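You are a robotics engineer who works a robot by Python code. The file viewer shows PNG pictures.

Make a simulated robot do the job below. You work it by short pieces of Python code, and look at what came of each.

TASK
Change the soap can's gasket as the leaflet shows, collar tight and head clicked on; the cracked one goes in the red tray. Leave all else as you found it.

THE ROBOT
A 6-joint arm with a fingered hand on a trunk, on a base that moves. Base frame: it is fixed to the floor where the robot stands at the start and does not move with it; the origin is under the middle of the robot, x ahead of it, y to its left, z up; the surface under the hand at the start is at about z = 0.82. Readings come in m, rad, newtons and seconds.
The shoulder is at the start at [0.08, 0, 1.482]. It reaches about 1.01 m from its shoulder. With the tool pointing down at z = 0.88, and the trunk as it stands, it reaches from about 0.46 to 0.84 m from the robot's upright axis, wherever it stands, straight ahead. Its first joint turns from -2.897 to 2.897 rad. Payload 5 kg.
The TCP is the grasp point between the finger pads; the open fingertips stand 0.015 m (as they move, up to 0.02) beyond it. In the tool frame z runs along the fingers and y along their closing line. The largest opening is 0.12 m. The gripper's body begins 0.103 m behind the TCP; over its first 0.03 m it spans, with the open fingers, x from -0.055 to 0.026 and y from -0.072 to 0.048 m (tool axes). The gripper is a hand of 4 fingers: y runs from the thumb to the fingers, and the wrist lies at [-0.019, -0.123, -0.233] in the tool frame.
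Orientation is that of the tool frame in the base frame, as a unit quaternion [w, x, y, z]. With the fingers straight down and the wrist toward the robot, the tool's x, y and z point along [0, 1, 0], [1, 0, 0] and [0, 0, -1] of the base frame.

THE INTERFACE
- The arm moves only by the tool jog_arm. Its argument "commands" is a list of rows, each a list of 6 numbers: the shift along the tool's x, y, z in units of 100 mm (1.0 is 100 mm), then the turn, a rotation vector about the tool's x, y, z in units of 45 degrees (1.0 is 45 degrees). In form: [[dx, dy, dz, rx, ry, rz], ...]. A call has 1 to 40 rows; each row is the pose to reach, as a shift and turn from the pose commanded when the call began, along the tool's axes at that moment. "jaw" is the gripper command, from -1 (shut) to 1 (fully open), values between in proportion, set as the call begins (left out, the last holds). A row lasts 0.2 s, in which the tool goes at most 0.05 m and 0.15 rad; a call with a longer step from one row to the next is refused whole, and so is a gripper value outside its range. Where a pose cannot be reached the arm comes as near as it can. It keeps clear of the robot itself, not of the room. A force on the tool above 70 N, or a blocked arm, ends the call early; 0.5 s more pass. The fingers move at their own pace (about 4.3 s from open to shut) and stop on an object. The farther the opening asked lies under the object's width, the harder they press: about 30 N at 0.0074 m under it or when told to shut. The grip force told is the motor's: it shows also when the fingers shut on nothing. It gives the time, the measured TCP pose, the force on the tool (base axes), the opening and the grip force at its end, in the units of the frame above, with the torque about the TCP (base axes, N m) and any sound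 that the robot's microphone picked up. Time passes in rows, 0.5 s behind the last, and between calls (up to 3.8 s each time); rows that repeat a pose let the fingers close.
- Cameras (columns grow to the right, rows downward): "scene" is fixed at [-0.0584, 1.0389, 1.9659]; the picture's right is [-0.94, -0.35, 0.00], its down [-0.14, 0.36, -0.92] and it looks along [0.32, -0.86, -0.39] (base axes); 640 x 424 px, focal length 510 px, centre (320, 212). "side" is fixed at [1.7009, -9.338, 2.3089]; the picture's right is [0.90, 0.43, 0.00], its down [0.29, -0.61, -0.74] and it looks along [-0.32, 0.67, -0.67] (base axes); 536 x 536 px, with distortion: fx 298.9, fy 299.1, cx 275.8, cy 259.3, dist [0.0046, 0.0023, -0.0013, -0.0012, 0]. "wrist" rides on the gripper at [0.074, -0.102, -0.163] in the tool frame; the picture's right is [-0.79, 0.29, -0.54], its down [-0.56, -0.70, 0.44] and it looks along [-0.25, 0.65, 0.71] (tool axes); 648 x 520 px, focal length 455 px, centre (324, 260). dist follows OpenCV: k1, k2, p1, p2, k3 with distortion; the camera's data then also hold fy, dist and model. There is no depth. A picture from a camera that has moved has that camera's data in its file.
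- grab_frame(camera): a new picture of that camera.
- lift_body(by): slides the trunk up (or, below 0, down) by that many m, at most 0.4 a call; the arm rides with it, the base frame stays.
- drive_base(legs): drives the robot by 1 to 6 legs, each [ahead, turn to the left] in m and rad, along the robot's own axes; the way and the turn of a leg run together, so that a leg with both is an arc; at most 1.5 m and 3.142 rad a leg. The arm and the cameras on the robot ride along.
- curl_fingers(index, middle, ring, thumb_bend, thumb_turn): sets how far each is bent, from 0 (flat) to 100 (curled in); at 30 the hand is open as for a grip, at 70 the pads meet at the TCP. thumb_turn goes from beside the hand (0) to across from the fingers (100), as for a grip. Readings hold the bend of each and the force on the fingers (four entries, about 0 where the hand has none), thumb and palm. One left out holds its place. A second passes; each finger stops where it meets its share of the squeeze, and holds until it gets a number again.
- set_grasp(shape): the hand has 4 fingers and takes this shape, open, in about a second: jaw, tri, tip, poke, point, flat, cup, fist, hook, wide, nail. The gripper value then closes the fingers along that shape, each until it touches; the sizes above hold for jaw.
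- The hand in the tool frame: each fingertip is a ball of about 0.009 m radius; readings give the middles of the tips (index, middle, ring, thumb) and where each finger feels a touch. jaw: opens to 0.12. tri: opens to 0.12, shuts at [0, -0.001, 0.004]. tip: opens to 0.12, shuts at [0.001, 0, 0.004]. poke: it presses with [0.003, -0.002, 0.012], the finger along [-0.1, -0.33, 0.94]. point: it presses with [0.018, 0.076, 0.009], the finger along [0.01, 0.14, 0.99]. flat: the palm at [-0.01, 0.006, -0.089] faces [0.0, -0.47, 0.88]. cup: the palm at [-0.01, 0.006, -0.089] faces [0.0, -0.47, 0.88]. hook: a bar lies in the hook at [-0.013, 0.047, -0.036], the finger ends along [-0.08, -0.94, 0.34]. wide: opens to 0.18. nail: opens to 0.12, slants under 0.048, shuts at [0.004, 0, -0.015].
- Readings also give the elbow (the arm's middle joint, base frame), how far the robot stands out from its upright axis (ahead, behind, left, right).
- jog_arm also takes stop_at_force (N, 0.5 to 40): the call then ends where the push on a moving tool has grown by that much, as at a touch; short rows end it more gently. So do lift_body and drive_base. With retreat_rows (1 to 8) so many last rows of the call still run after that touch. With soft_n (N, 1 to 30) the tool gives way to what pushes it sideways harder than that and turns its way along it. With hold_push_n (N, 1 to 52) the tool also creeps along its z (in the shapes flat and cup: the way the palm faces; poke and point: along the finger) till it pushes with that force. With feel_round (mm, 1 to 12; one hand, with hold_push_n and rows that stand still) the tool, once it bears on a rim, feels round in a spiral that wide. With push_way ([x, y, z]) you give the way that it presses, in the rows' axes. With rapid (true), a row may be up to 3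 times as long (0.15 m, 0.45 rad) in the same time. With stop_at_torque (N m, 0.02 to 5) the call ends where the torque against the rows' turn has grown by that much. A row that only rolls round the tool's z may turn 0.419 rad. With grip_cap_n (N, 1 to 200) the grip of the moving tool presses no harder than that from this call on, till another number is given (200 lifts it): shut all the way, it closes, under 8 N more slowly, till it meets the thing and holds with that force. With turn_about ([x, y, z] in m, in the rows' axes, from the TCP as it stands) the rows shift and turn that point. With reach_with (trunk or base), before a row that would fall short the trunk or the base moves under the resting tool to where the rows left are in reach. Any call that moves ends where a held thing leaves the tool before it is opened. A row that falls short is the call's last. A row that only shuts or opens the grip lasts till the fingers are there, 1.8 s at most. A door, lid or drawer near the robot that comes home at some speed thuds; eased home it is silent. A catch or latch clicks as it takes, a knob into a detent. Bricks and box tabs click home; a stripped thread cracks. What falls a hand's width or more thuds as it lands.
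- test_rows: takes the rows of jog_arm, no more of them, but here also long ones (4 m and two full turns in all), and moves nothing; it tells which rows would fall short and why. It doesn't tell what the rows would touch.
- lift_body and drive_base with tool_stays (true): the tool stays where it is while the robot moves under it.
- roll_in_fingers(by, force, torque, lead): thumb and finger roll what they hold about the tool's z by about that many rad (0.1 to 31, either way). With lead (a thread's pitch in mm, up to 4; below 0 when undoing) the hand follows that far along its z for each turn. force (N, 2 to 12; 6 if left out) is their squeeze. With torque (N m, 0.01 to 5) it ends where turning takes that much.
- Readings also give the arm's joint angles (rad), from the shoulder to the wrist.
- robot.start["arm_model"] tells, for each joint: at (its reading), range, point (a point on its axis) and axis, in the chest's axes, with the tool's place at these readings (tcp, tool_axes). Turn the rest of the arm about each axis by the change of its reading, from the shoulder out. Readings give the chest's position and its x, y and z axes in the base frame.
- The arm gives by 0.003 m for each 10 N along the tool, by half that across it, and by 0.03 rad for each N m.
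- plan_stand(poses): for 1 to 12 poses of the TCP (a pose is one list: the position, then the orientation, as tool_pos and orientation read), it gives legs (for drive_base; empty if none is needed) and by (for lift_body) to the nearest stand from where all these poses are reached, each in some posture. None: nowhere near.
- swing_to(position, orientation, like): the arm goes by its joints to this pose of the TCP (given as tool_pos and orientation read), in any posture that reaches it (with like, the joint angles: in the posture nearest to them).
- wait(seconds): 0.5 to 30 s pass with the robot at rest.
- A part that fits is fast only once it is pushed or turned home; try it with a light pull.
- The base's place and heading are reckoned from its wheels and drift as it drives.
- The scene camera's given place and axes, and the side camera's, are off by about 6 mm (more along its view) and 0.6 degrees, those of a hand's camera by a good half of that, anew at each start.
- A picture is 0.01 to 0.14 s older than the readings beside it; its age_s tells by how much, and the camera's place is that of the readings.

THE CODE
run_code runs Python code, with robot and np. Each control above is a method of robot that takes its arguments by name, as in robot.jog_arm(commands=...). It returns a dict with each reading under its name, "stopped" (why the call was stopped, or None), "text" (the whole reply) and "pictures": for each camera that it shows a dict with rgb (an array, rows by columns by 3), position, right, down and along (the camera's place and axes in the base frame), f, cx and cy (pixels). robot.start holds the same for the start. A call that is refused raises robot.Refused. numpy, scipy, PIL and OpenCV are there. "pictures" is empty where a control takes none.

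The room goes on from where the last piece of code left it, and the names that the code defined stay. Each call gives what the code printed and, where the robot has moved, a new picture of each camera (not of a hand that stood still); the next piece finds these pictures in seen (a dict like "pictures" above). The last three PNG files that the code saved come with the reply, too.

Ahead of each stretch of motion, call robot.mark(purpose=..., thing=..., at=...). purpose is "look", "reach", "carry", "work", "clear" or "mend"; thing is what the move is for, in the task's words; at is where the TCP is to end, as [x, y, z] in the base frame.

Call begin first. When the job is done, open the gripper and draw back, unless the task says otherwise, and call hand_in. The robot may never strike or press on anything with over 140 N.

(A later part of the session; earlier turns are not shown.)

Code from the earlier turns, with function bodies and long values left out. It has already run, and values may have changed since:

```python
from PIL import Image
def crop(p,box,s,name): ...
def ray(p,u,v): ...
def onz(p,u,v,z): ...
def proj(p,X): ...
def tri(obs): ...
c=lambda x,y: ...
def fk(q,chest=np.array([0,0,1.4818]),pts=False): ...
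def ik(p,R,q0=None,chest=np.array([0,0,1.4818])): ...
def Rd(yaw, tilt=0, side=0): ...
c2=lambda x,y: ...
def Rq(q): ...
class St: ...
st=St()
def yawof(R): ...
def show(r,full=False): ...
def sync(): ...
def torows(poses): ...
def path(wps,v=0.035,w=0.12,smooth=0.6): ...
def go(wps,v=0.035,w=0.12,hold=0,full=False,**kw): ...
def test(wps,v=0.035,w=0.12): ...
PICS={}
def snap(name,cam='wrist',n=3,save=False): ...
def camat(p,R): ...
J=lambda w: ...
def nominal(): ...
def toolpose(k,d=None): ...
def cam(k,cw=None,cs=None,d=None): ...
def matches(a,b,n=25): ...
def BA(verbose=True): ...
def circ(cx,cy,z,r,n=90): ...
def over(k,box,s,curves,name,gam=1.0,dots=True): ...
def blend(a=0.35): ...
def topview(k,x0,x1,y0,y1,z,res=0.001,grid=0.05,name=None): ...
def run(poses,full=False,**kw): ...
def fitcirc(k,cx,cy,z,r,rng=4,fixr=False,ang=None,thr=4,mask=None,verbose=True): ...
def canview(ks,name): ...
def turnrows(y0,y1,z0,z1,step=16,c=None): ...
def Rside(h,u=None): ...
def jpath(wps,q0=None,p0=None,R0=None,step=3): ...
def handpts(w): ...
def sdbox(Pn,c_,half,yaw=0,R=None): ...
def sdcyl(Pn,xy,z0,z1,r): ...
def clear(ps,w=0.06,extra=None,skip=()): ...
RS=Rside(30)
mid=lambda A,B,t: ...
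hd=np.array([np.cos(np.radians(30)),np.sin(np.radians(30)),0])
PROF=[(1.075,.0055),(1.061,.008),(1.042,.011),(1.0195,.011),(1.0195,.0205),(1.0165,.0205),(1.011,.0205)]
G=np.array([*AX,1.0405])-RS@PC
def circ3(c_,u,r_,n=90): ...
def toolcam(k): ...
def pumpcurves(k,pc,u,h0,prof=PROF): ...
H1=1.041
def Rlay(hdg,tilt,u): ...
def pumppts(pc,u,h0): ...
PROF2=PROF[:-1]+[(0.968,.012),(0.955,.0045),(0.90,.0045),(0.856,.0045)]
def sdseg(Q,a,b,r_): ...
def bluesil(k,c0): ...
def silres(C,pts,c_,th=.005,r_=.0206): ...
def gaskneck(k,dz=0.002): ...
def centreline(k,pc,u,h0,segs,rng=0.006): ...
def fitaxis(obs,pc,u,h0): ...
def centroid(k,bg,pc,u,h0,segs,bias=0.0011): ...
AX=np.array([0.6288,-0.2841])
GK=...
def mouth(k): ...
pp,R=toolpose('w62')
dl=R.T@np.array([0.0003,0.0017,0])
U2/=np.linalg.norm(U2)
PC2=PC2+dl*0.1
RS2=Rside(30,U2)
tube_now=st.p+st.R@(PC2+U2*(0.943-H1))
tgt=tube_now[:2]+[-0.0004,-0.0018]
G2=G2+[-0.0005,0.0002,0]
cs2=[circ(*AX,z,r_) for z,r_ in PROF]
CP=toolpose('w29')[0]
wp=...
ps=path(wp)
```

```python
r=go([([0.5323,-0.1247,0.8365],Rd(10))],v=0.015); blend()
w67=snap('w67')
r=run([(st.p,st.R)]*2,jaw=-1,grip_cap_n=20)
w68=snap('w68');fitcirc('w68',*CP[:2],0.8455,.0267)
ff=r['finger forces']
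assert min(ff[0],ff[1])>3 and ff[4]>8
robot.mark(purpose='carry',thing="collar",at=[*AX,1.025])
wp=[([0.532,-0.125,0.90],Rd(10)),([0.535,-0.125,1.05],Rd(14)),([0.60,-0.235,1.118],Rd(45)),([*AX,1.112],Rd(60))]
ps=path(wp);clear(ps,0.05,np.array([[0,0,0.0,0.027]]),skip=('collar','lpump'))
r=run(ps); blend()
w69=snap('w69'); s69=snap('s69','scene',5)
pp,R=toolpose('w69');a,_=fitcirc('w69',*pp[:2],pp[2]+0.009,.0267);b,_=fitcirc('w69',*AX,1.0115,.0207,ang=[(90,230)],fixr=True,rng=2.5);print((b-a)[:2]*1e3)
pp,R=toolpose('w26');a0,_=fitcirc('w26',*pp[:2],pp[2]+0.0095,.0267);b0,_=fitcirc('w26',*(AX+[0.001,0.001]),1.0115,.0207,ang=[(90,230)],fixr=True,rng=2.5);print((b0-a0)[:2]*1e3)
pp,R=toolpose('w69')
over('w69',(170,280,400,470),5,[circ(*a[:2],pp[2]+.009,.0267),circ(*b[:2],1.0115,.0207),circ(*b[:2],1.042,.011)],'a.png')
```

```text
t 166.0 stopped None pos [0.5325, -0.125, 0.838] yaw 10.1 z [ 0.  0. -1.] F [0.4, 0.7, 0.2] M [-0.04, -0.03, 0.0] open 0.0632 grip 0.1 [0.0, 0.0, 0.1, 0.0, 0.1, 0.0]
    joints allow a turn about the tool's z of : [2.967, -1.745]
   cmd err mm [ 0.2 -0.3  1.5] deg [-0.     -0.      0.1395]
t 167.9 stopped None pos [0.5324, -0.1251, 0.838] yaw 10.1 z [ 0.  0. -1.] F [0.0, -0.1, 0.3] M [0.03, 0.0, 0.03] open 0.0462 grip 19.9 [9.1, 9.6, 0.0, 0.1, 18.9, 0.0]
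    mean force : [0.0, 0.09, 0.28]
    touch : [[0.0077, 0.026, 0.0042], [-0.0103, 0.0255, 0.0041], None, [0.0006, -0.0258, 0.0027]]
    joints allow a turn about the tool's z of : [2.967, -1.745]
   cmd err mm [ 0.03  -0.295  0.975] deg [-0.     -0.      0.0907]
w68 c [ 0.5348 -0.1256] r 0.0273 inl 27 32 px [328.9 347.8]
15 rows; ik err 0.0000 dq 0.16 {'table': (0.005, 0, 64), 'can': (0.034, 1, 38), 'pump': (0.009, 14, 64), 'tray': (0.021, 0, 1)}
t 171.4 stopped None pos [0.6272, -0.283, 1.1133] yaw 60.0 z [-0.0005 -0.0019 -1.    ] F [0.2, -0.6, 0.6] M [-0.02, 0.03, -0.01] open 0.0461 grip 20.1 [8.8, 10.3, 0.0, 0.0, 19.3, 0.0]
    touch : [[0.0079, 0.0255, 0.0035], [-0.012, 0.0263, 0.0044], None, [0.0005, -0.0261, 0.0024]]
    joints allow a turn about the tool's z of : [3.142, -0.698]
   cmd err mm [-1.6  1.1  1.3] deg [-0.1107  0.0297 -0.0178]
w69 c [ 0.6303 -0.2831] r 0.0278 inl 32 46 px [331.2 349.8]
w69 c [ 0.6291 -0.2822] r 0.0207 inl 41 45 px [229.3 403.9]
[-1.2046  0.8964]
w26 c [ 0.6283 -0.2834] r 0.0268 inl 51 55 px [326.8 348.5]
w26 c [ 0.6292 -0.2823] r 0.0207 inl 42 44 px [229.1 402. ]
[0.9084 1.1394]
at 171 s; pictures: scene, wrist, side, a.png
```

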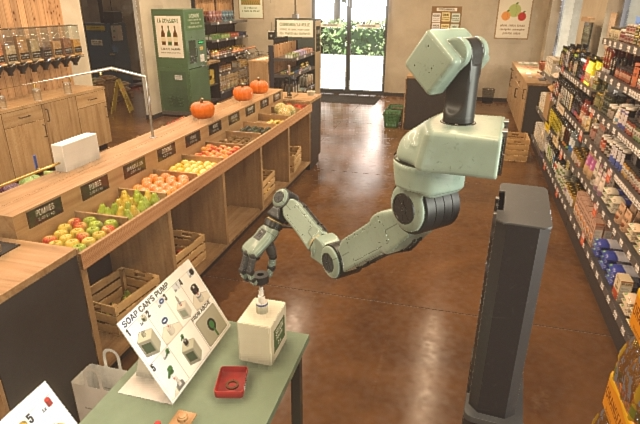

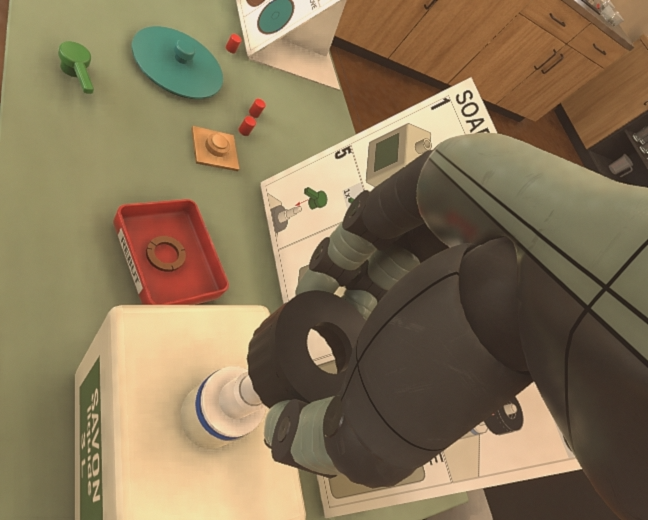

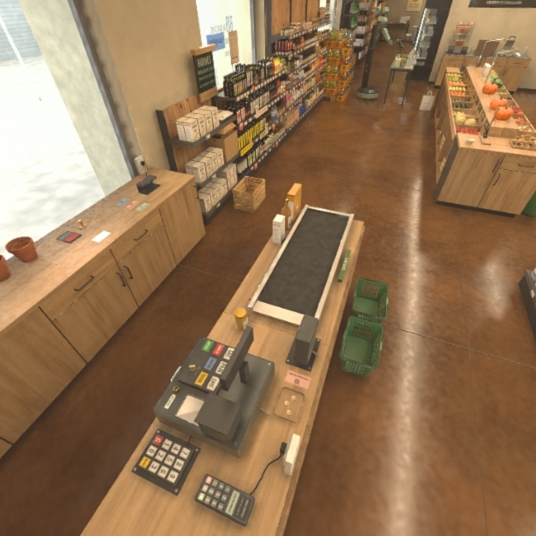

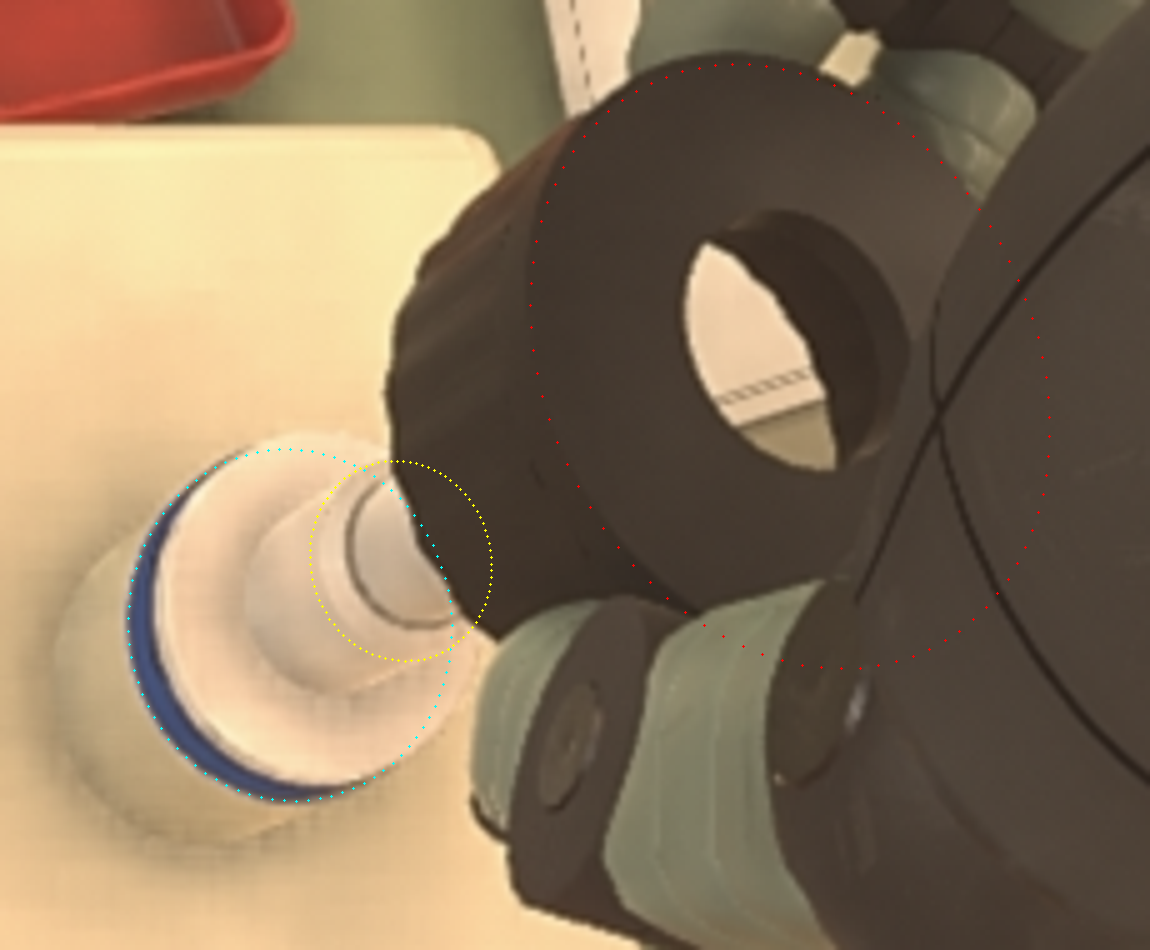

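```python
def collar_in_tool(k,dz,init):
    pp,R=toolpose(k);g=pp+R@np.r_[init,-dz]
    a,_=fitcirc(k,*g,.0267,rng=3,fixr=True,thr=2);t=R.T@(np.r_[a[:2],g[2]]-pp)
    h,_=fitcirc(k,*a[:2],g[2],.0118,rng=3,thr=2);print('   in tool',t,R.T@(np.r_[h[:2],g[2]]-pp));return t
t0=collar_in_tool('w26',0.0095,[0,0]); t1=collar_in_tool('w69',0.0088,[-0.001,0.0015]); collar_in_tool('w67',0.0088,[0,0]);collar_in_tool('w29',0.0095,[0,0])
tx=AX-(Rd(60)@t1)[:2]; print(tx)
r=go([([*tx,1.056],Rd(60))],v=0.012); blend(0.3)
w70=snap('w70'); s70=snap('s70','scene',5)
for k,t in (('w25',t0),('w70',t1)):
    pp,R=toolpose(k);cc=pp+R@t
    b,_=fitcirc(k,*AX,1.075,.0055,ang=[(250,60)],fixr=True);b2,_=fitcirc(k,*AX,1.061,.008,ang=[(80,230)],fixr=True);b3,_=fitcirc(k,*AX,1.0115,.0207,ang=[(120,200)],fixr=True,rng=2.5)
    print(k,'stem - collar mm',(b[:2]-cc[:2])*1e3,(b2[:2]-cc[:2])*1e3,(b3[:2]-cc[:2])*1e3)
Image.fromarray(np.hstack([PICS[k]['rgb'][280:440,210:370] for k in ('w25','w70')])).resize((1600,800),Image.BICUBIC).save('b.png')
```

```text
w26 c [ 0.6283 -0.2834] r 0.0267 inl 56 61 px [326.7 348.4]
w26 c [ 0.6283 -0.2834] r 0.0116 inl 108 111 px [326.7 348.5]
   in tool [ 0.0005  0.0006 -0.0095] [ 0.0004  0.0005 -0.0095]
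w69 c [ 0.6301 -0.2818] r 0.0267 inl 60 64 px [330.1 346.9]
w69 c [ 0.6302 -0.2819] r 0.0116 inl 96 104 px [330.2 347.2]
   in tool [-0.0011  0.0026 -0.0088] [-0.0012  0.0025 -0.0088]
w67 c [ 0.5332 -0.125 ] r 0.0267 inl 70 78 px [327.3 349.4]
w67 c [ 0.5332 -0.1252] r 0.0115 inl 115 118 px [327.7 349.7]
   in tool [-0.0003  0.0007 -0.0088] [-0.0005  0.0007 -0.0088]
w29 c [ 0.5326 -0.125 ] r 0.0267 inl 73 80 px [328.1 348.8]
w29 c [ 0.5326 -0.1251] r 0.0115 inl 119 120 px [328.3 349. ]
   in tool [-0.0002  0.0007 -0.0095] [-0.0004  0.0007 -0.0095]
[ 0.6265 -0.2857]
t 173.1 stopped None pos [0.6264, -0.2851, 1.0577] yaw 59.9 z [ 0.0014 -0.0025 -1.    ] F [0.3, -0.4, -0.7] M [-0.02, -0.01, 0.0] open 0.0461 grip 20.2 [9.0, 10.3, 0.1, 0.1, 19.3, 0.1]
    touch : [[0.0083, 0.0259, 0.0031], [-0.0111, 0.0257, 0.004], None, [0.0002, -0.026, 0.0035]]
    joints allow a turn about the tool's z of : [3.84, -0.524]
   cmd err mm [-0.136   0.6477  1.7   ] deg [-0.1403 -0.081  -0.1285]
w25 c [ 0.6289 -0.2831] r 0.0055 inl 54 56 px [341.8 339.6]
w25 c [ 0.6296 -0.2827] r 0.0080 inl 41 43 px [324.8 349.1]
w25 c [ 0.6287 -0.2832] r 0.0207 inl 22 23 px [271.1 379.9]
w25 stem - collar mm [-0.2348 -0.0195] [0.5158 0.4047] [-0.3583 -0.1198]
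w70 c [ 0.6298 -0.282 ] r 0.0055 inl 54 56 px [343.6 336.4]
w70 c [ 0.6298 -0.2854] r 0.0080 inl 19 28 px [326.7 354.1]
w70 c [ 0.6284 -0.2826] r 0.0207 inl 23 23 px [272.  377.1]
w70 stem - collar mm [1.1208 1.6778] [ 1.0856 -1.6926] [-0.2983  1.1343]
at 173 s; pictures: scene, wrist, side, b.png
```

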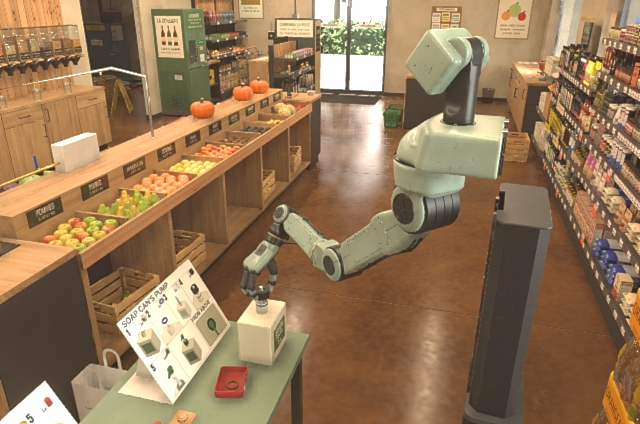

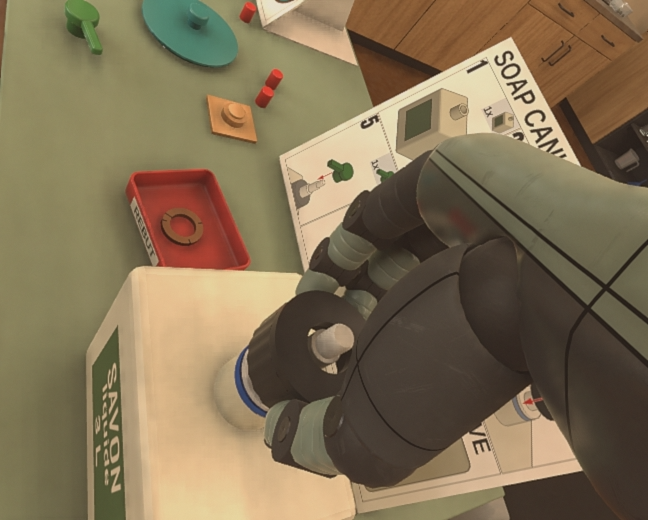

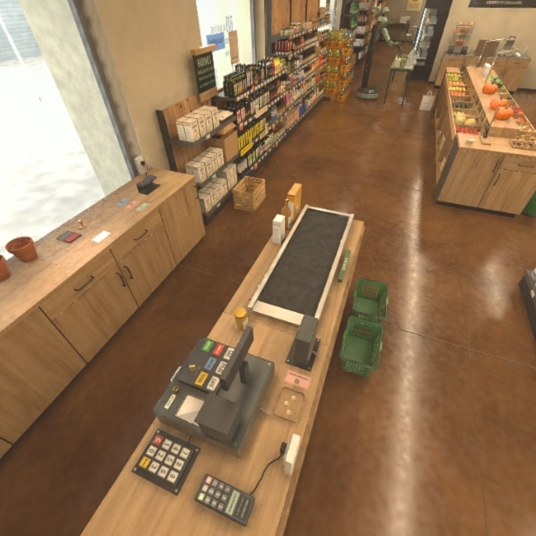

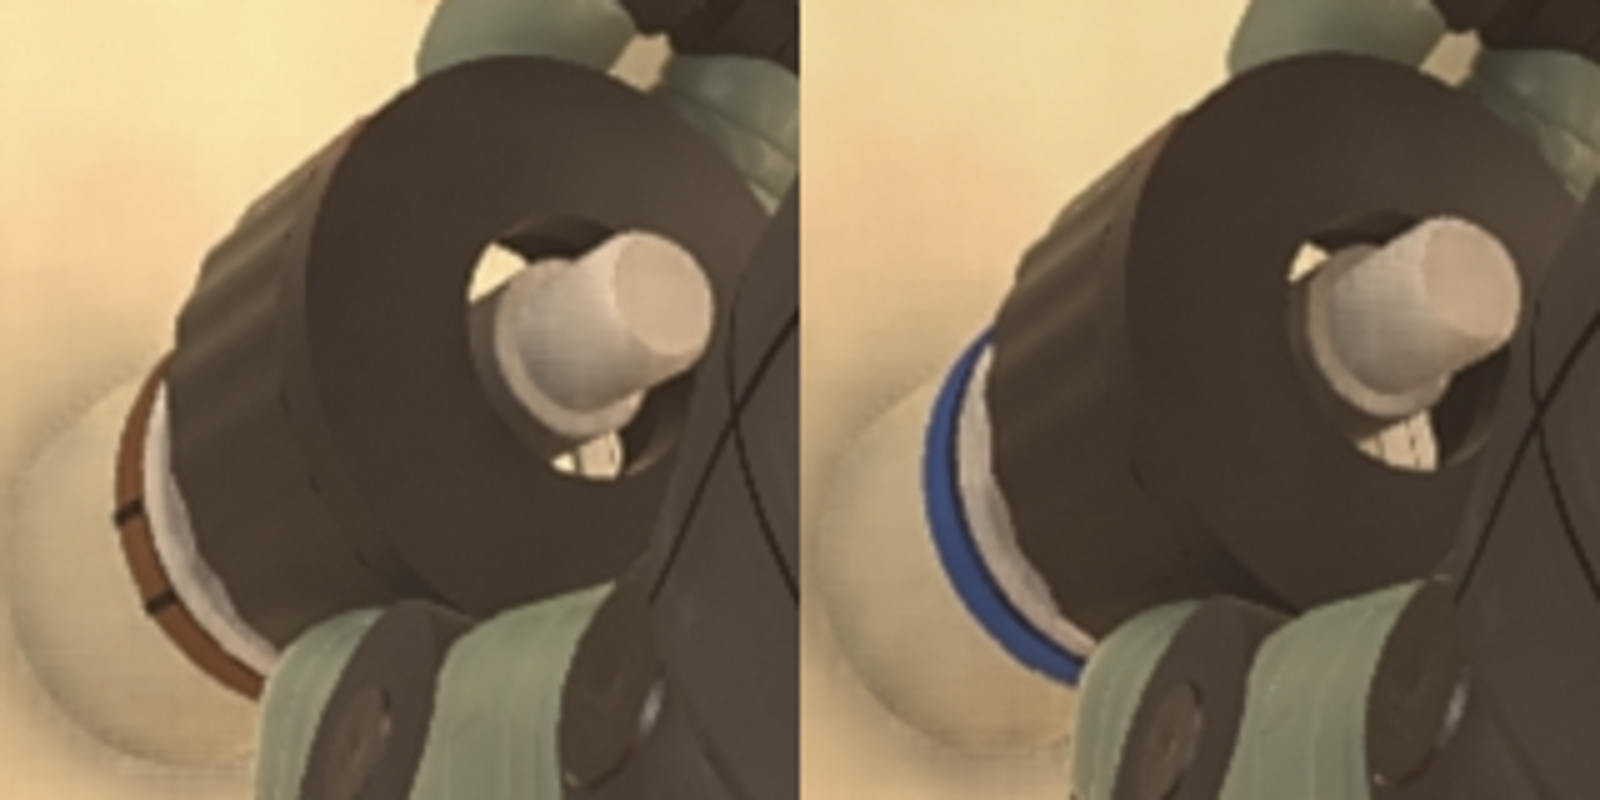

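```python
tx=st.p[:2]+[0.0007,0.0013]
r=run([(np.array([*tx,z]),Rd(60)) for z in (1.053,1.049,1.045,1.042,1.039,1.0365,1.034,1.0315,1.029,1.027,1.025,1.0235,1.022,1.0205,1.019)],stop_at_force=4,full=True)
w71=snap('w71'); s71=snap('s71','scene',5)
Image.fromarray(np.hstack([PICS[k]['rgb'][280:440,210:370] for k in ('w22','w24','w71')])).resize((1680,560),Image.BICUBIC).save('b.png')
collar_in_tool('w71',0.0088,t1[:2])
```

```text
time: 176.6
tool_pos: [0.6264, -0.2838, 1.0228]
orientation: [0.001, 0.26, 0.966, -0.001]
ft_force: [-0.8, 0.0, 2.6]
moment: [0.06, -0.03, 0.02]
opening: 0.0461
finger_force: 20.2
shape: tri
bend: [55.0, 55.0, 100.0, 55.0, 100.0]
finger forces: [9.1, 10.3, 0.1, 0.0, 19.5, 0.0]
fingertips: [[0.0111, 0.0316, 0.0046], [-0.0118, 0.0328, 0.0038], [-0.0334, -0.0045, -0.0781], [-0.0005, -0.0336, 0.003]]
touch: [[0.0081, 0.0258, 0.0039], [-0.0112, 0.0258, 0.0036], -, [-0.0002, -0.0257, 0.0032]]
joint angles: [0.672, 0.731, 0.0, 0.883, 0.642, -1.693, -1.662]
elbow: [0.3151, -0.1855, 1.276]
joints allow a turn about the tool's z of: [3.665, -0.349]
trunk travel left (down, up): [-0.835, 0.005]
robot x, y, heading: [-0.0006, -0.0011, -0.002]
stands out: [0.697, 0.296, 0.338, 0.467]
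chest position: [0.0, 0.0001, 1.556]
chest axes: [[1.0, 0.0, 0.0001], [0.0, 1.0, 0.0], [-0.0001, 0.0, 1.0]]
stopped in row 15: the force on the tool changed by as much as was asked; the commanded pose now lies on the row's line, as far along as the tool got
   cmd err mm [-0.7952  0.4534 -0.025 ] deg [-0.1403 -0.081  -0.1285]
w71 c [ 0.6291 -0.2828] r 0.0267 inl 60 66 px [330.2 347.9]
w71 c [ 0.629  -0.2833] r 0.0112 inl 81 102 px [330.1 348.9]
   in tool [-0.0013  0.0022 -0.0088] [-0.0014  0.0017 -0.0088]
at 177 s; pictures: scene, wrist, side, b.png
```

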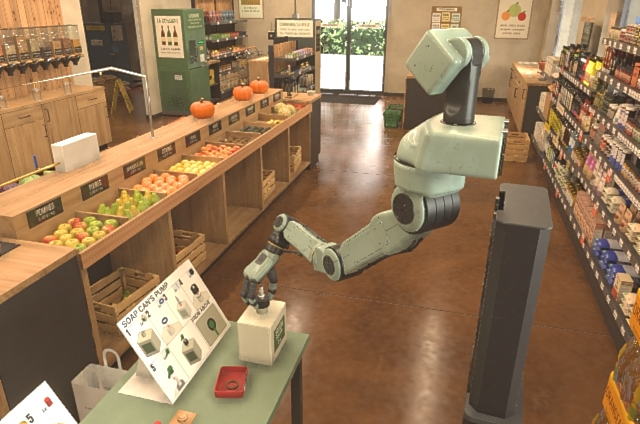

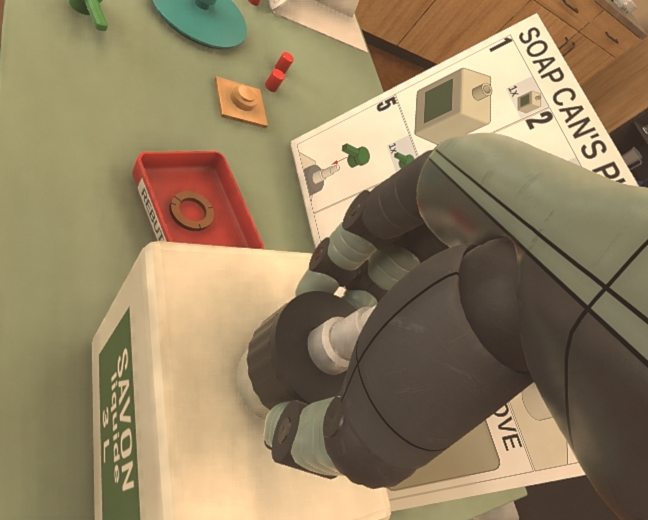

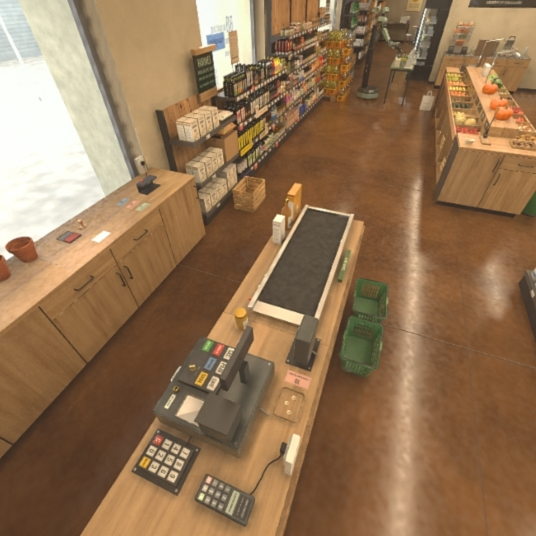

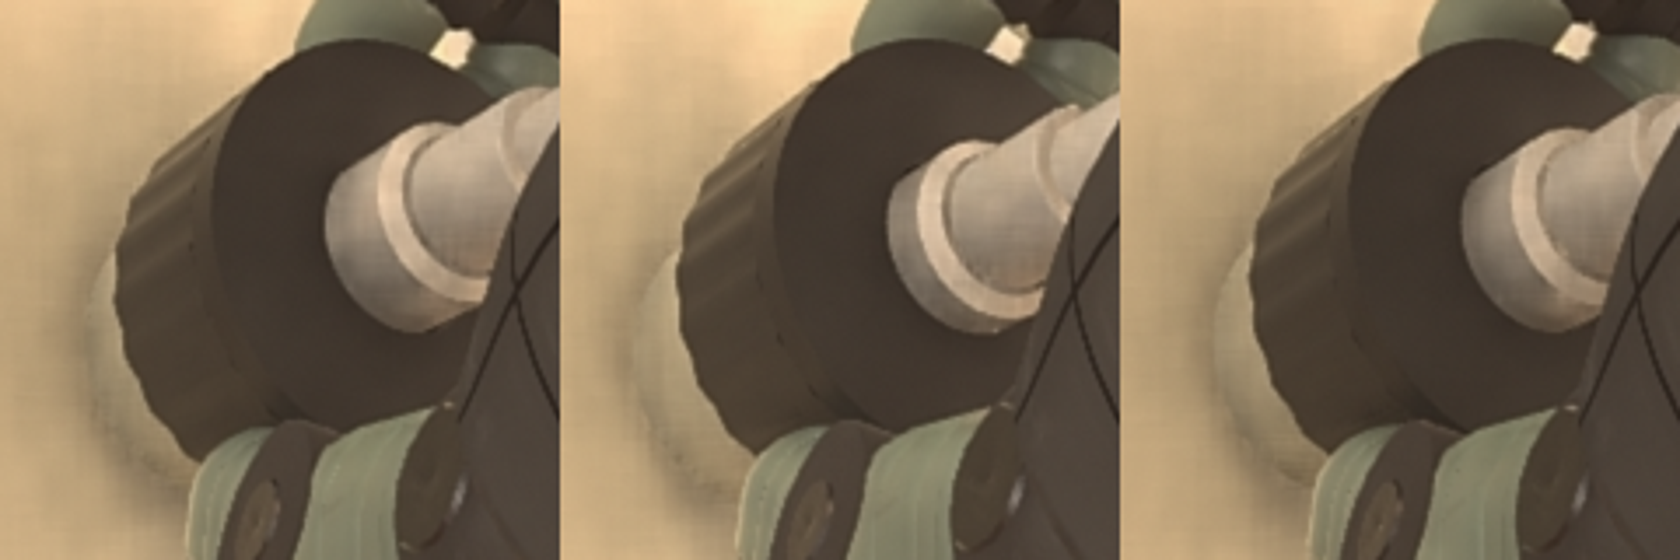

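```python
tc=np.array([-0.0011,0.0018,0]);cax=(st.p+st.R@tc)[:2];print(cax)
def turn_off(y0,y1,z0,z1,c_,t,step=16): return [(p-R@t,R) for p,R in turnrows(y0,y1,z0,z1,step,c_)]
robot.mark(purpose='work',thing="collar",at=[*AX,1.0198])
ps=turn_off(60,-128,st.p[2]-0.0007,st.p[2]-0.0029,cax-[0.0002,0],tc,step=14)
r=run(ps+[ps[-1]]*2,stop_at_torque=0.3,full=True)
w72=snap('w72')
Image.fromarray(np.hstack([PICS[k]['rgb'][280:440,210:370] for k in ('w23','w21','w72')])).resize((1680,560),Image.BICUBIC).save('b.png')
collar_in_tool('w72',0.0088,t1[:2])
```

```text
[ 0.629  -0.2832]
time: 180.1
tool_pos: [0.63, -0.2827, 1.0203]
orientation: [0.002, 0.946, -0.323, 0.001]
ft_force: [-1.7, -2.1, 1.7]
mean force: [-2.53, -2.35, 2.12]
moment: [-0.07, 0.02, 0.06]
opening: 0.0458
finger_force: 19.7
shape: tri
bend: [55.0, 55.0, 100.0, 56.0, 100.0]
finger forces: [11.5, 11.3, 0.0, 0.1, 18.8, 0.1]
fingertips: [[0.0111, 0.0316, 0.0046], [-0.0111, 0.0319, 0.0033], [-0.0334, -0.0045, -0.0781], [-0.0005, -0.0336, 0.003]]
touch: [[0.0082, 0.0261, 0.0042], [-0.0094, 0.026, 0.0039], -, [0.0004, -0.0264, 0.0031]]
joint angles: [0.278, 0.703, 0.0, 0.93, -0.623, -1.847, 1.845]
elbow: [0.3606, -0.083, 1.2678]
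joints allow a turn about the tool's z of: [0.349, -3.665]
trunk travel left (down, up): [-0.835, 0.005]
robot x, y, heading: [-0.0006, -0.0011, -0.002]
stands out: [0.779, 0.296, 0.338, 0.348]
chest position: [-0.0008, 0.0001, 1.5561]
chest axes: [[1.0, 0.0001, 0.0005], [-0.0001, 1.0, 0.0002], [-0.0005, -0.0002, 1.0]]
   cmd err mm [-0.8228 -0.1967  0.375 ] deg [-0.2541 -0.0337  0.2963]
w72 c [ 0.6281 -0.2841] r 0.0267 inl 62 70 px [329.8 346.5]
w72 c [ 0.6283 -0.2839] r 0.0114 inl 81 101 px [329.6 347. ]
   in tool [-0.0009  0.0027 -0.0088] [-0.0009  0.0024 -0.0088]
at 180 s; pictures: scene, wrist, side, b.png
```

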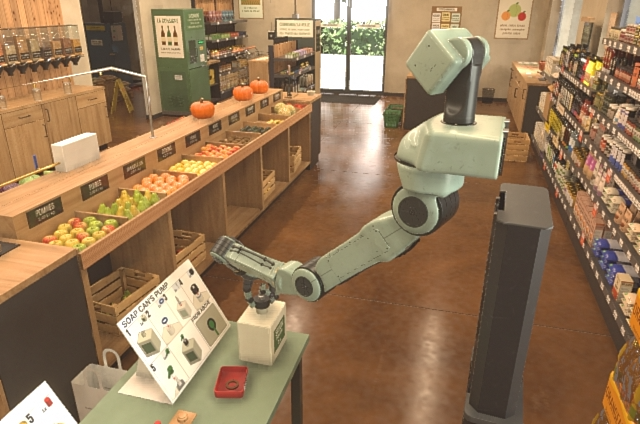

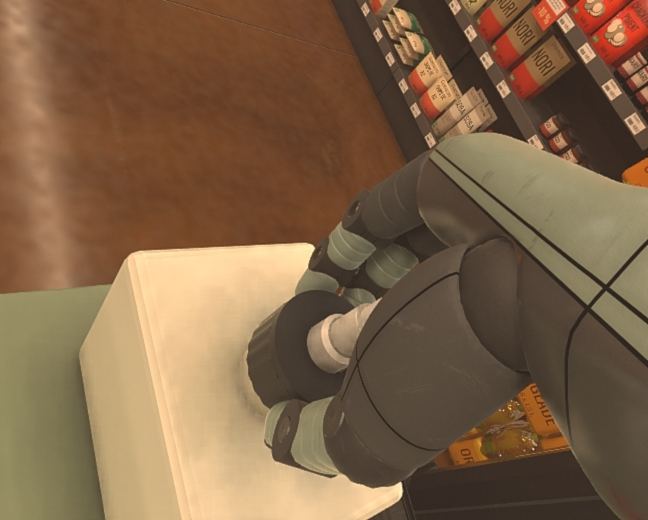

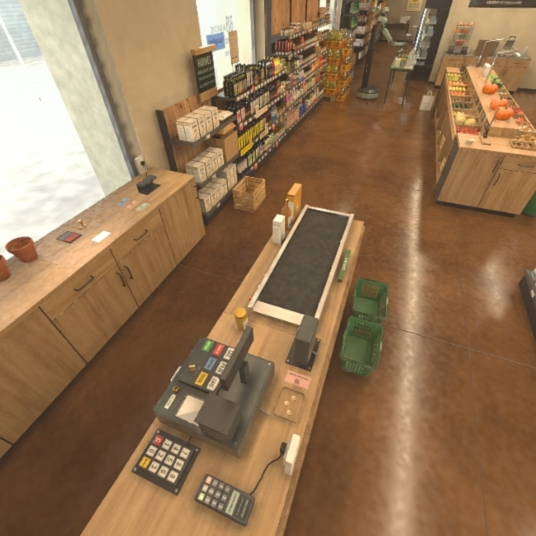

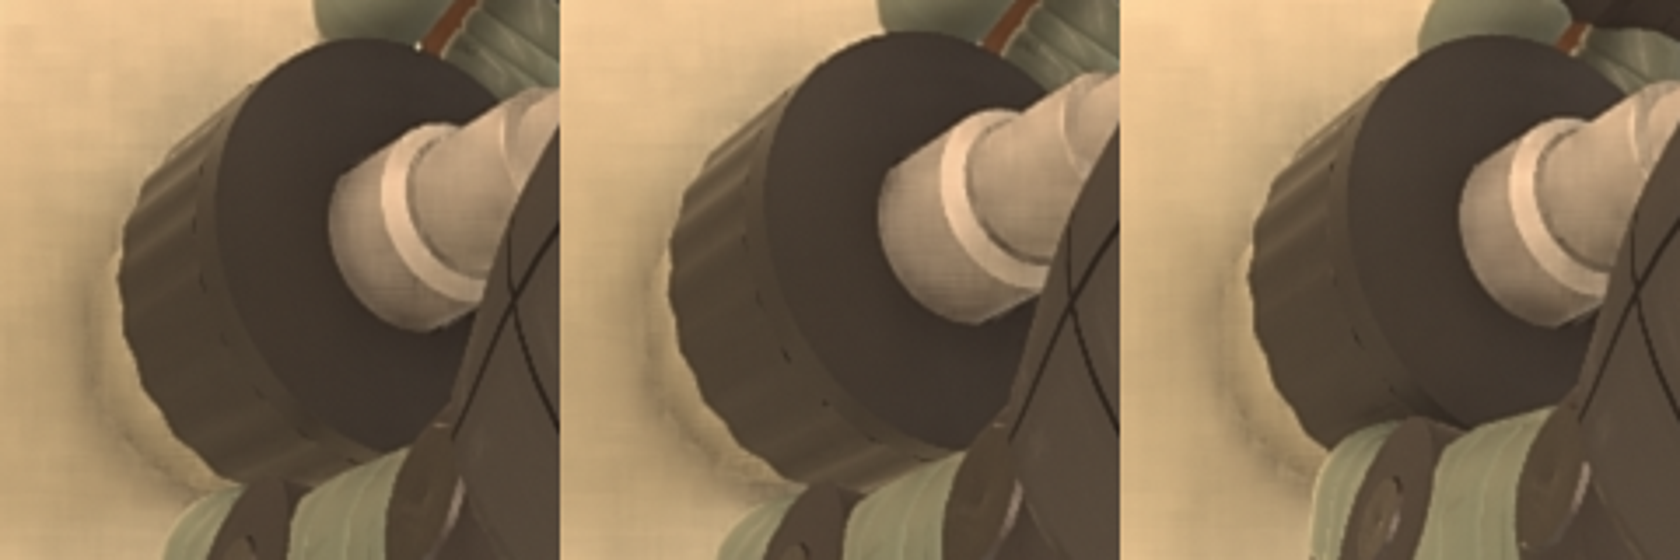

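```python
def barrel_gap(k):
    pp,R=toolpose(k);a,_=fitcirc(k,*AX,pp[2]+0.009,.0267,rng=4,fixr=True,thr=2,verbose=False)
    a,ua=fitcirc(k,*a[:2],pp[2]+0.009,.0267,rng=2,fixr=True,thr=2,verbose=False)
    b,_=fitcirc(k,*a[:2],1.0425,.011,rng=3,fixr=True,ang=[(110,290)],verbose=False)
    C=cam(k);o,d=ray(C,*ua);t=(b[:2]-o[:2])@d[:2]/(d[:2]@d[:2]);print(k,'collar top z %.4f'%(o+t*d)[2],'axis',b[:2])
cax=np.array([0.6286,-0.2838]);tc=np.array([0,0.0004,0])
robot.mark(purpose='work',thing="collar",at=[*AX,1.018])
r=run([(st.p,st.R)],jaw=J(0.063))
w73=snap('w73')
ps=turn_off(-128,60,1.0203,1.0207,cax,tc,step=21)
r=run(ps)
w74=snap('w74')
r=run([(st.p,st.R)]*2,jaw=-1,grip_cap_n=20)
ps=turn_off(60,-128,1.0205,1.0182,cax,tc,step=16)
r=run(ps+[ps[-1]]*2,stop_at_torque=0.3,full=True)
w75=snap('w75')
for k in ('w13','w14','w16','w18','w19','w20','w21','w22','w23','w24','w71','w72','w73','w74','w75'): barrel_gap(k)
Image.fromarray(np.hstack([PICS[k]['rgb'][280:440,210:370] for k in ('w21','w19','w75')])).resize((1680,560),Image.BICUBIC).save('b.png')
```

```text
t 181.7 stopped None pos [0.63, -0.2826, 1.0195] yaw -128.3 z [-0.0007 -0.0019 -1.    ] F [-0.5, 0.3, -0.4] M [-0.04, 0.0, 0.01] open 0.0637 grip 0.0 [0.1, 0.0, 0.1, 0.0, 0.0, 0.0]
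    mean force : [-0.79, -0.93, 0.93]
    joints allow a turn about the tool's z of : [0.349, -3.665]
   cmd err mm [-0.8228 -0.0967 -0.425 ] deg [-0.1083  0.0373 -0.2827]
Traceback (most recent call last):
  File "code68", line 12, in <module>
    r=run(ps)
  File "code17", line 5, in run
    r=robot.jog_arm(commands=torows(poses),**kw)
Refused: row 1 steps farther than a row can; nothing moved
at 182 s; pictures: scene, wrist, side
```

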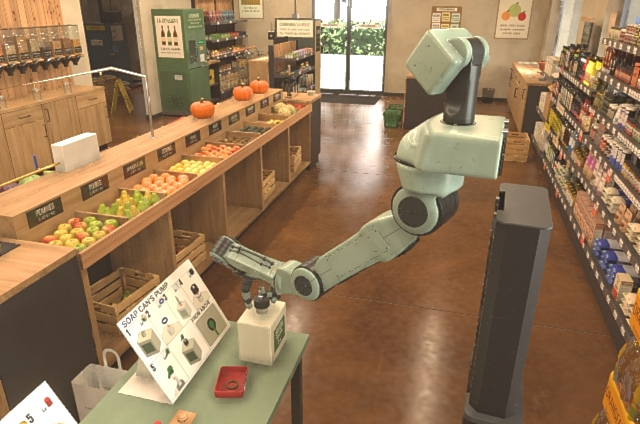

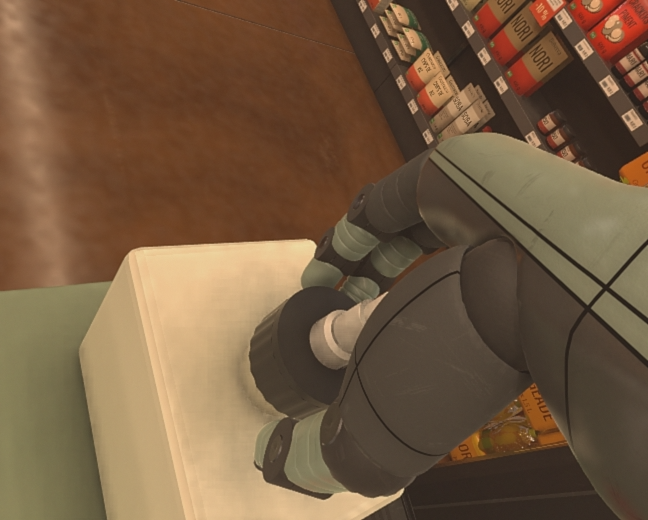

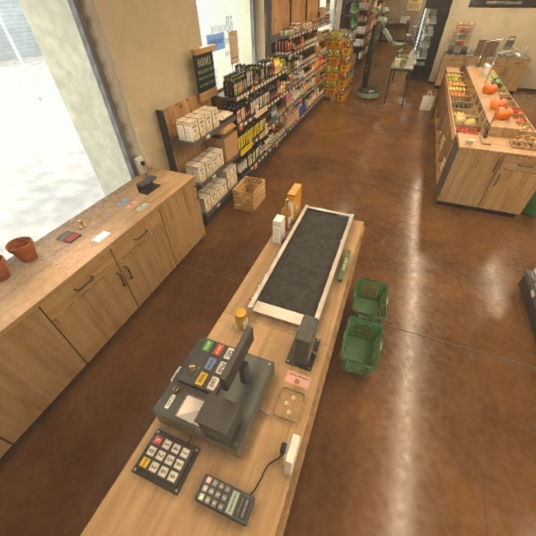

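```python
ps=[(np.array([*cax,1.0203])-Rd(-122)@tc,Rd(-122))]+turn_off(-122,60,1.0203,1.0207,cax,tc,step=21)
r=run(ps)
w74=snap('w74')
r=run([(st.p,st.R)]*2,jaw=-1,grip_cap_n=20)
ps=turn_off(60,-128,1.0205,1.0182,cax,tc,step=16)
r=run(ps+[ps[-1]]*2,stop_at_torque=0.3,full=True)
w75=snap('w75')
Image.fromarray(np.hstack([PICS[k]['rgb'][280:440,210:370] for k in ('w21','w19','w75')])).resize((1680,560),Image.BICUBIC).save('b.png')
for k in ('w13','w14','w16','w18','w19','w20','w21','w22','w23','w24','w71','w72','w73','w74','w75'): barrel_gap(k)
```

```text
t 185.0 stopped None pos [0.6295, -0.2835, 1.0194] yaw 60.1 z [ 0.  0. -1.] F [-0.8, 0.6, -0.6] M [-0.08, 0.03, -0.01] open 0.0637 grip 0.0 [0.0, 0.0, 0.0, 0.0, 0.1, 0.0]
    joints allow a turn about the tool's z of : [3.665, -0.349]
   cmd err mm [ 1.1     0.6464 -1.3   ] deg [0.     0.     0.0929]
t 186.9 stopped None pos [0.6295, -0.2836, 1.0194] yaw 60.1 z [-0.0019  0.0005 -1.    ] F [-0.1, 0.6, -0.7] M [0.06, 0.0, -0.01] open 0.0437 grip 20.0 [8.6, 9.0, 0.1, 0.0, 17.4, 0.0]
    mean force : [0.26, 0.06, 0.09]
    touch : [[0.0088, 0.0241, 0.005], [-0.0092, 0.0238, 0.0042], None, [-0.0007, -0.0266, 0.0026]]
    joints allow a turn about the tool's z of : [3.665, -0.349]
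   cmd err mm [ 1.1     0.5464 -1.3   ] deg [0.0297 0.1107 0.0929]
time: 190.3
tool_pos: [0.6293, -0.2847, 1.0182]
orientation: [0.001, 0.945, -0.326, 0.001]
ft_force: [-2.3, -2.4, -0.6]
mean force: [-2.46, -1.52, -0.22]
moment: [-0.03, 0.03, 0.06]
opening: 0.0436
finger_force: 19.9
shape: tri
bend: [56.0, 56.0, 100.0, 56.0, 100.0]
finger forces: [10.2, 10.0, 0.1, 0.0, 17.7, 0.0]
fingertips: [[0.0108, 0.0306, 0.0051], [-0.012, 0.0292, 0.0053], [-0.0339, -0.0048, -0.077], [-0.0005, -0.0341, 0.0029]]
touch: [[0.0093, 0.0251, 0.0049], [-0.0103, 0.0238, 0.0051], -, [-0.0003, -0.0272, 0.0038]]
joint angles: [0.279, 0.702, 0.0, 0.923, -0.62, -1.841, 1.854]
elbow: [0.3611, -0.081, 1.268]
joints allow a turn about the tool's z of: [0.349, -3.665]
trunk travel left (down, up): [-0.835, 0.005]
robot x, y, heading: [-0.0006, -0.0011, -0.002]
stands out: [0.778, 0.296, 0.338, 0.347]
chest position: [-0.0011, -0.0008, 1.5552]
chest axes: [[1.0, -0.0001, 0.0003], [0.0001, 1.0, 0.0003], [-0.0003, -0.0003, 1.0]]
   cmd err mm [ 0.4537 -1.2152  0.    ] deg [-0.1457 -0.0711 -0.0662]
w13 collar top z 1.0256 axis [ 0.6291 -0.2843]
w14 collar top z 1.0255 axis [ 0.6283 -0.2844]
w16 collar top z 1.0274 axis [ 0.6286 -0.2826]
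w18 collar top z 1.0273 axis [ 0.6286 -0.2841]
w19 collar top z 1.0275 axis [ 0.6286 -0.2843]
w20 collar top z 1.0295 axis [ 0.6292 -0.2834]
w21 collar top z 1.0296 axis [ 0.6292 -0.2854]
w22 collar top z 1.0316 axis [ 0.6294 -0.283 ]
w23 collar top z 1.0317 axis [ 0.6284 -0.2848]
w24 collar top z 1.0367 axis [ 0.628  -0.2841]
w71 collar top z 1.0324 axis [ 0.6288 -0.2836]
w72 collar top z 1.0273 axis [ 0.6267 -0.2839]
w73 collar top z 1.0273 axis [ 0.6288 -0.2847]
w74 collar top z 1.0304 axis [ 0.6293 -0.2836]
w75 collar top z 1.0298 axis [ 0.6291 -0.2839]
at 190 s; pictures: scene, wrist, side, b.png
```

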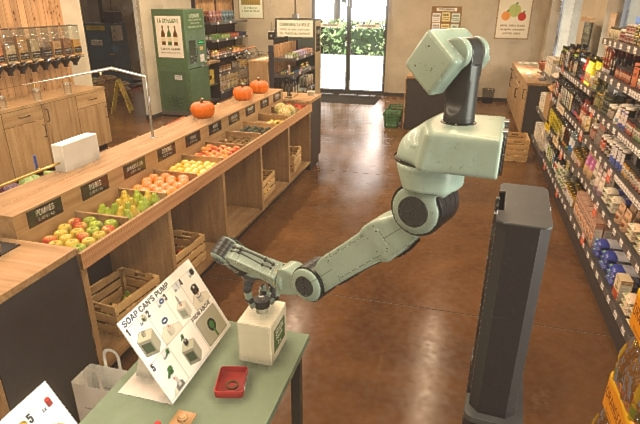

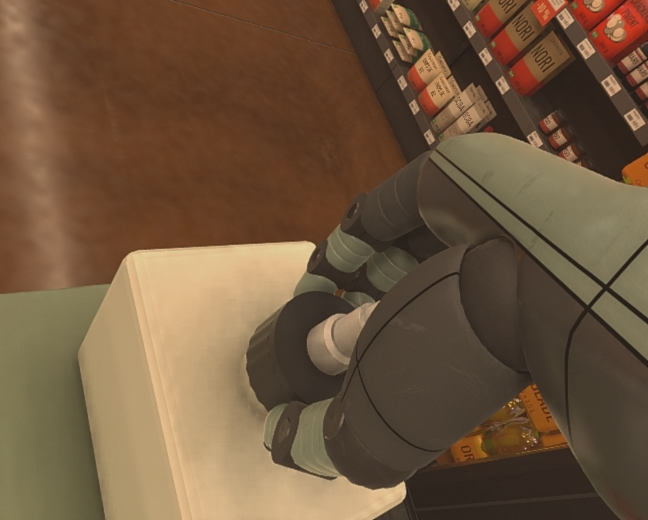

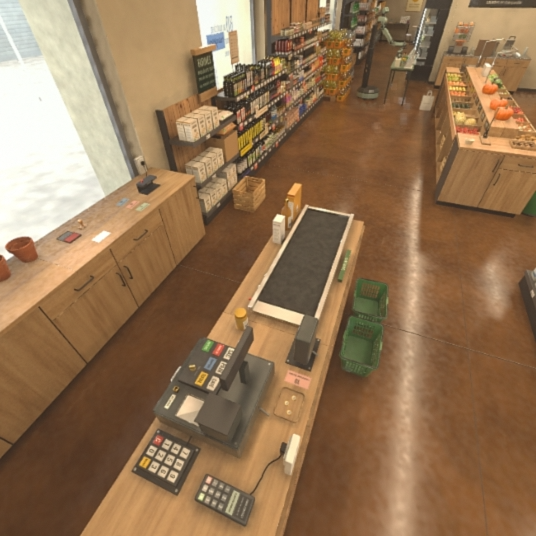

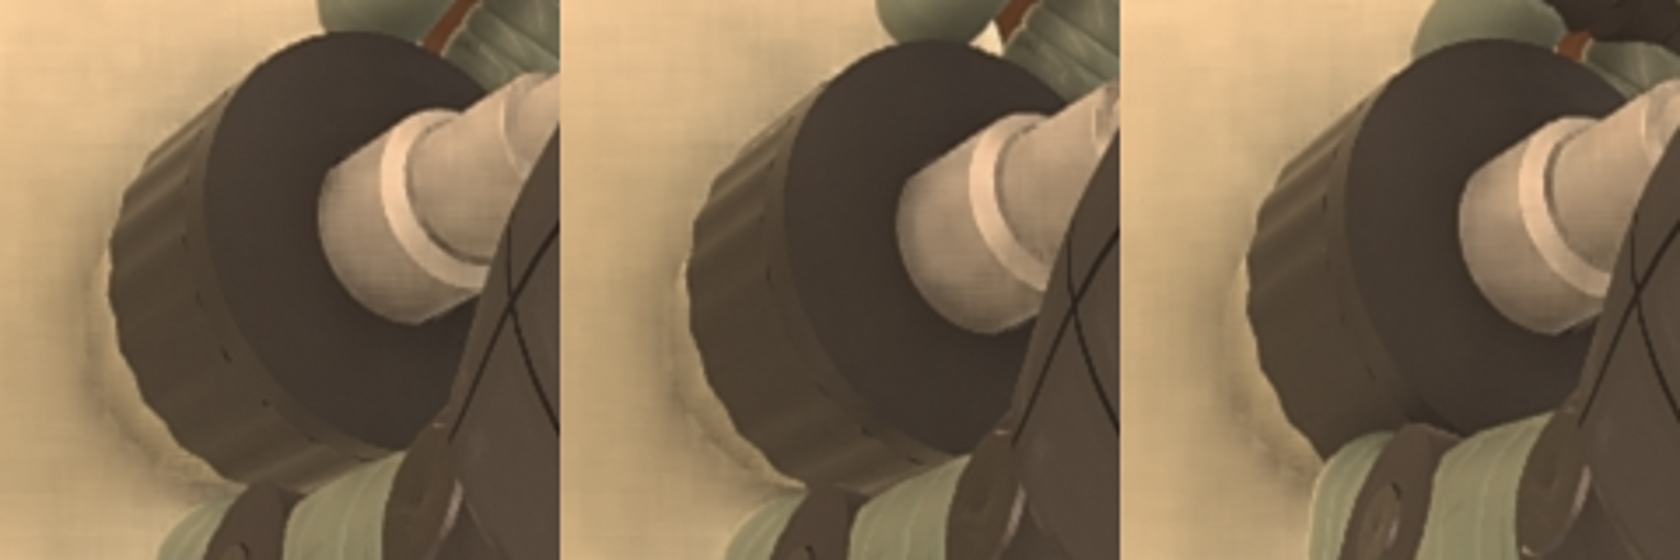

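```python
st.p=st.p+[0.0005,0.0002,-0.0005]
robot.mark(purpose='work',thing="collar",at=[*AX,1.016])
r=run([(st.p,st.R)],jaw=J(0.063))
ps=[(np.array([*cax,1.018])-Rd(-122)@tc,Rd(-122))]+turn_off(-122,60,1.018,1.0185,cax,tc,step=21)
r=run(ps)
w76=snap('w76')
r=run([(st.p,st.R)]*2,jaw=-1,grip_cap_n=20)
ps=turn_off(60,-128,1.0184,1.0162,cax,tc,step=16)
r=run(ps+[ps[-1]]*2,stop_at_torque=0.3,full=True)
w77=snap('w77')
Image.fromarray(np.hstack([PICS[k]['rgb'][280:440,210:370] for k in ('w19','w14','w77')])).resize((1680,560),Image.BICUBIC).save('b.png')
for k in ('w76','w77'): barrel_gap(k)
```

```text
t 191.8 stopped None pos [0.6285, -0.283, 1.0172] yaw -127.9 z [ 0.0006  0.0019 -1.    ] F [0.3, -0.1, -0.7] M [0.02, 0.02, -0.01] open 0.0632 grip 0.0 [0.0, 0.0, 0.0, 0.1, 0.0, 0.1]
    mean force : [-0.89, -1.1, 0.22]
    joints allow a turn about the tool's z of : [0.349, -3.665]
   cmd err mm [-0.8463  0.2848 -0.5   ] deg [ 0.1083 -0.0373  0.0795]
t 195.0 stopped None pos [0.6271, -0.2844, 1.0182] yaw 60.3 z [-0.0019  0.0005 -1.    ] F [0.7, 0.4, 0.0] M [0.03, 0.01, -0.03] open 0.0629 grip 0.0 [0.0, 0.0, 0.0, 0.0, 0.0, 0.0]
    joints allow a turn about the tool's z of : [3.665, -0.349]
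   cmd err mm [-1.3    -0.2536 -0.3   ] deg [0.0296 0.1107 0.3438]
t 196.7 stopped None pos [0.6273, -0.2843, 1.0185] yaw 60.0 z [-0.0039  0.001  -1.    ] F [1.2, 0.8, 0.3] M [0.01, 0.02, -0.02] open 0.0437 grip 19.8 [10.0, 10.5, 0.0, 0.0, 19.3, 0.0]
    mean force : [0.31, 0.58, 0.12]
    touch : [[0.0103, 0.0247, 0.005], [-0.008, 0.0258, 0.0049], None, [0.0001, -0.0258, 0.004]]
    joints allow a turn about the tool's z of : [3.665, -0.349]
   cmd err mm [-1.1    -0.1536  0.    ] deg [ 0.0593  0.2213 -0.0178]
time: 200.2
tool_pos: [0.6295, -0.2851, 1.0152]
orientation: [0.002, 0.946, -0.324, 0.0]
ft_force: [1.4, 0.4, 0.7]
mean force: [0.24, 0.33, -0.24]
moment: [0.09, -0.02, 0.02]
opening: 0.0435
finger_force: 19.7
shape: tri
bend: [55.0, 55.0, 100.0, 55.0, 100.0]
finger forces: [9.4, 9.2, 0.0, 0.0, 20.3, 0.1]
fingertips: [[0.0118, 0.0309, 0.0048], [-0.0129, 0.0305, 0.0052], [-0.0338, -0.0049, -0.0779], [0.0003, -0.0328, 0.0044]]
touch: [[0.01, 0.0252, 0.0047], [-0.009, 0.0249, 0.0048], -, [-0.0013, -0.0257, 0.0036]]
joint angles: [0.279, 0.703, 0.0, 0.918, -0.62, -1.84, 1.85]
elbow: [0.3626, -0.0805, 1.272]
joints allow a turn about the tool's z of: [0.349, -3.665]
trunk travel left (down, up): [-0.835, 0.005]
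robot x, y, heading: [-0.0006, -0.0011, -0.002]
stands out: [0.779, 0.296, 0.338, 0.347]
chest position: [-0.0004, -0.0006, 1.5552]
chest axes: [[1.0, 0.0, -0.0002], [0.0, 1.0, 0.0002], [0.0002, -0.0002, 1.0]]
   cmd err mm [ 0.6537 -1.6152 -1.    ] deg [-0.2167  0.0746  0.1879]
w76 collar top z 1.0283 axis [ 0.6292 -0.2829]
w77 collar top z 1.0230 axis [ 0.6258 -0.2855]
at 200 s; pictures: scene, wrist, side, b.png
```

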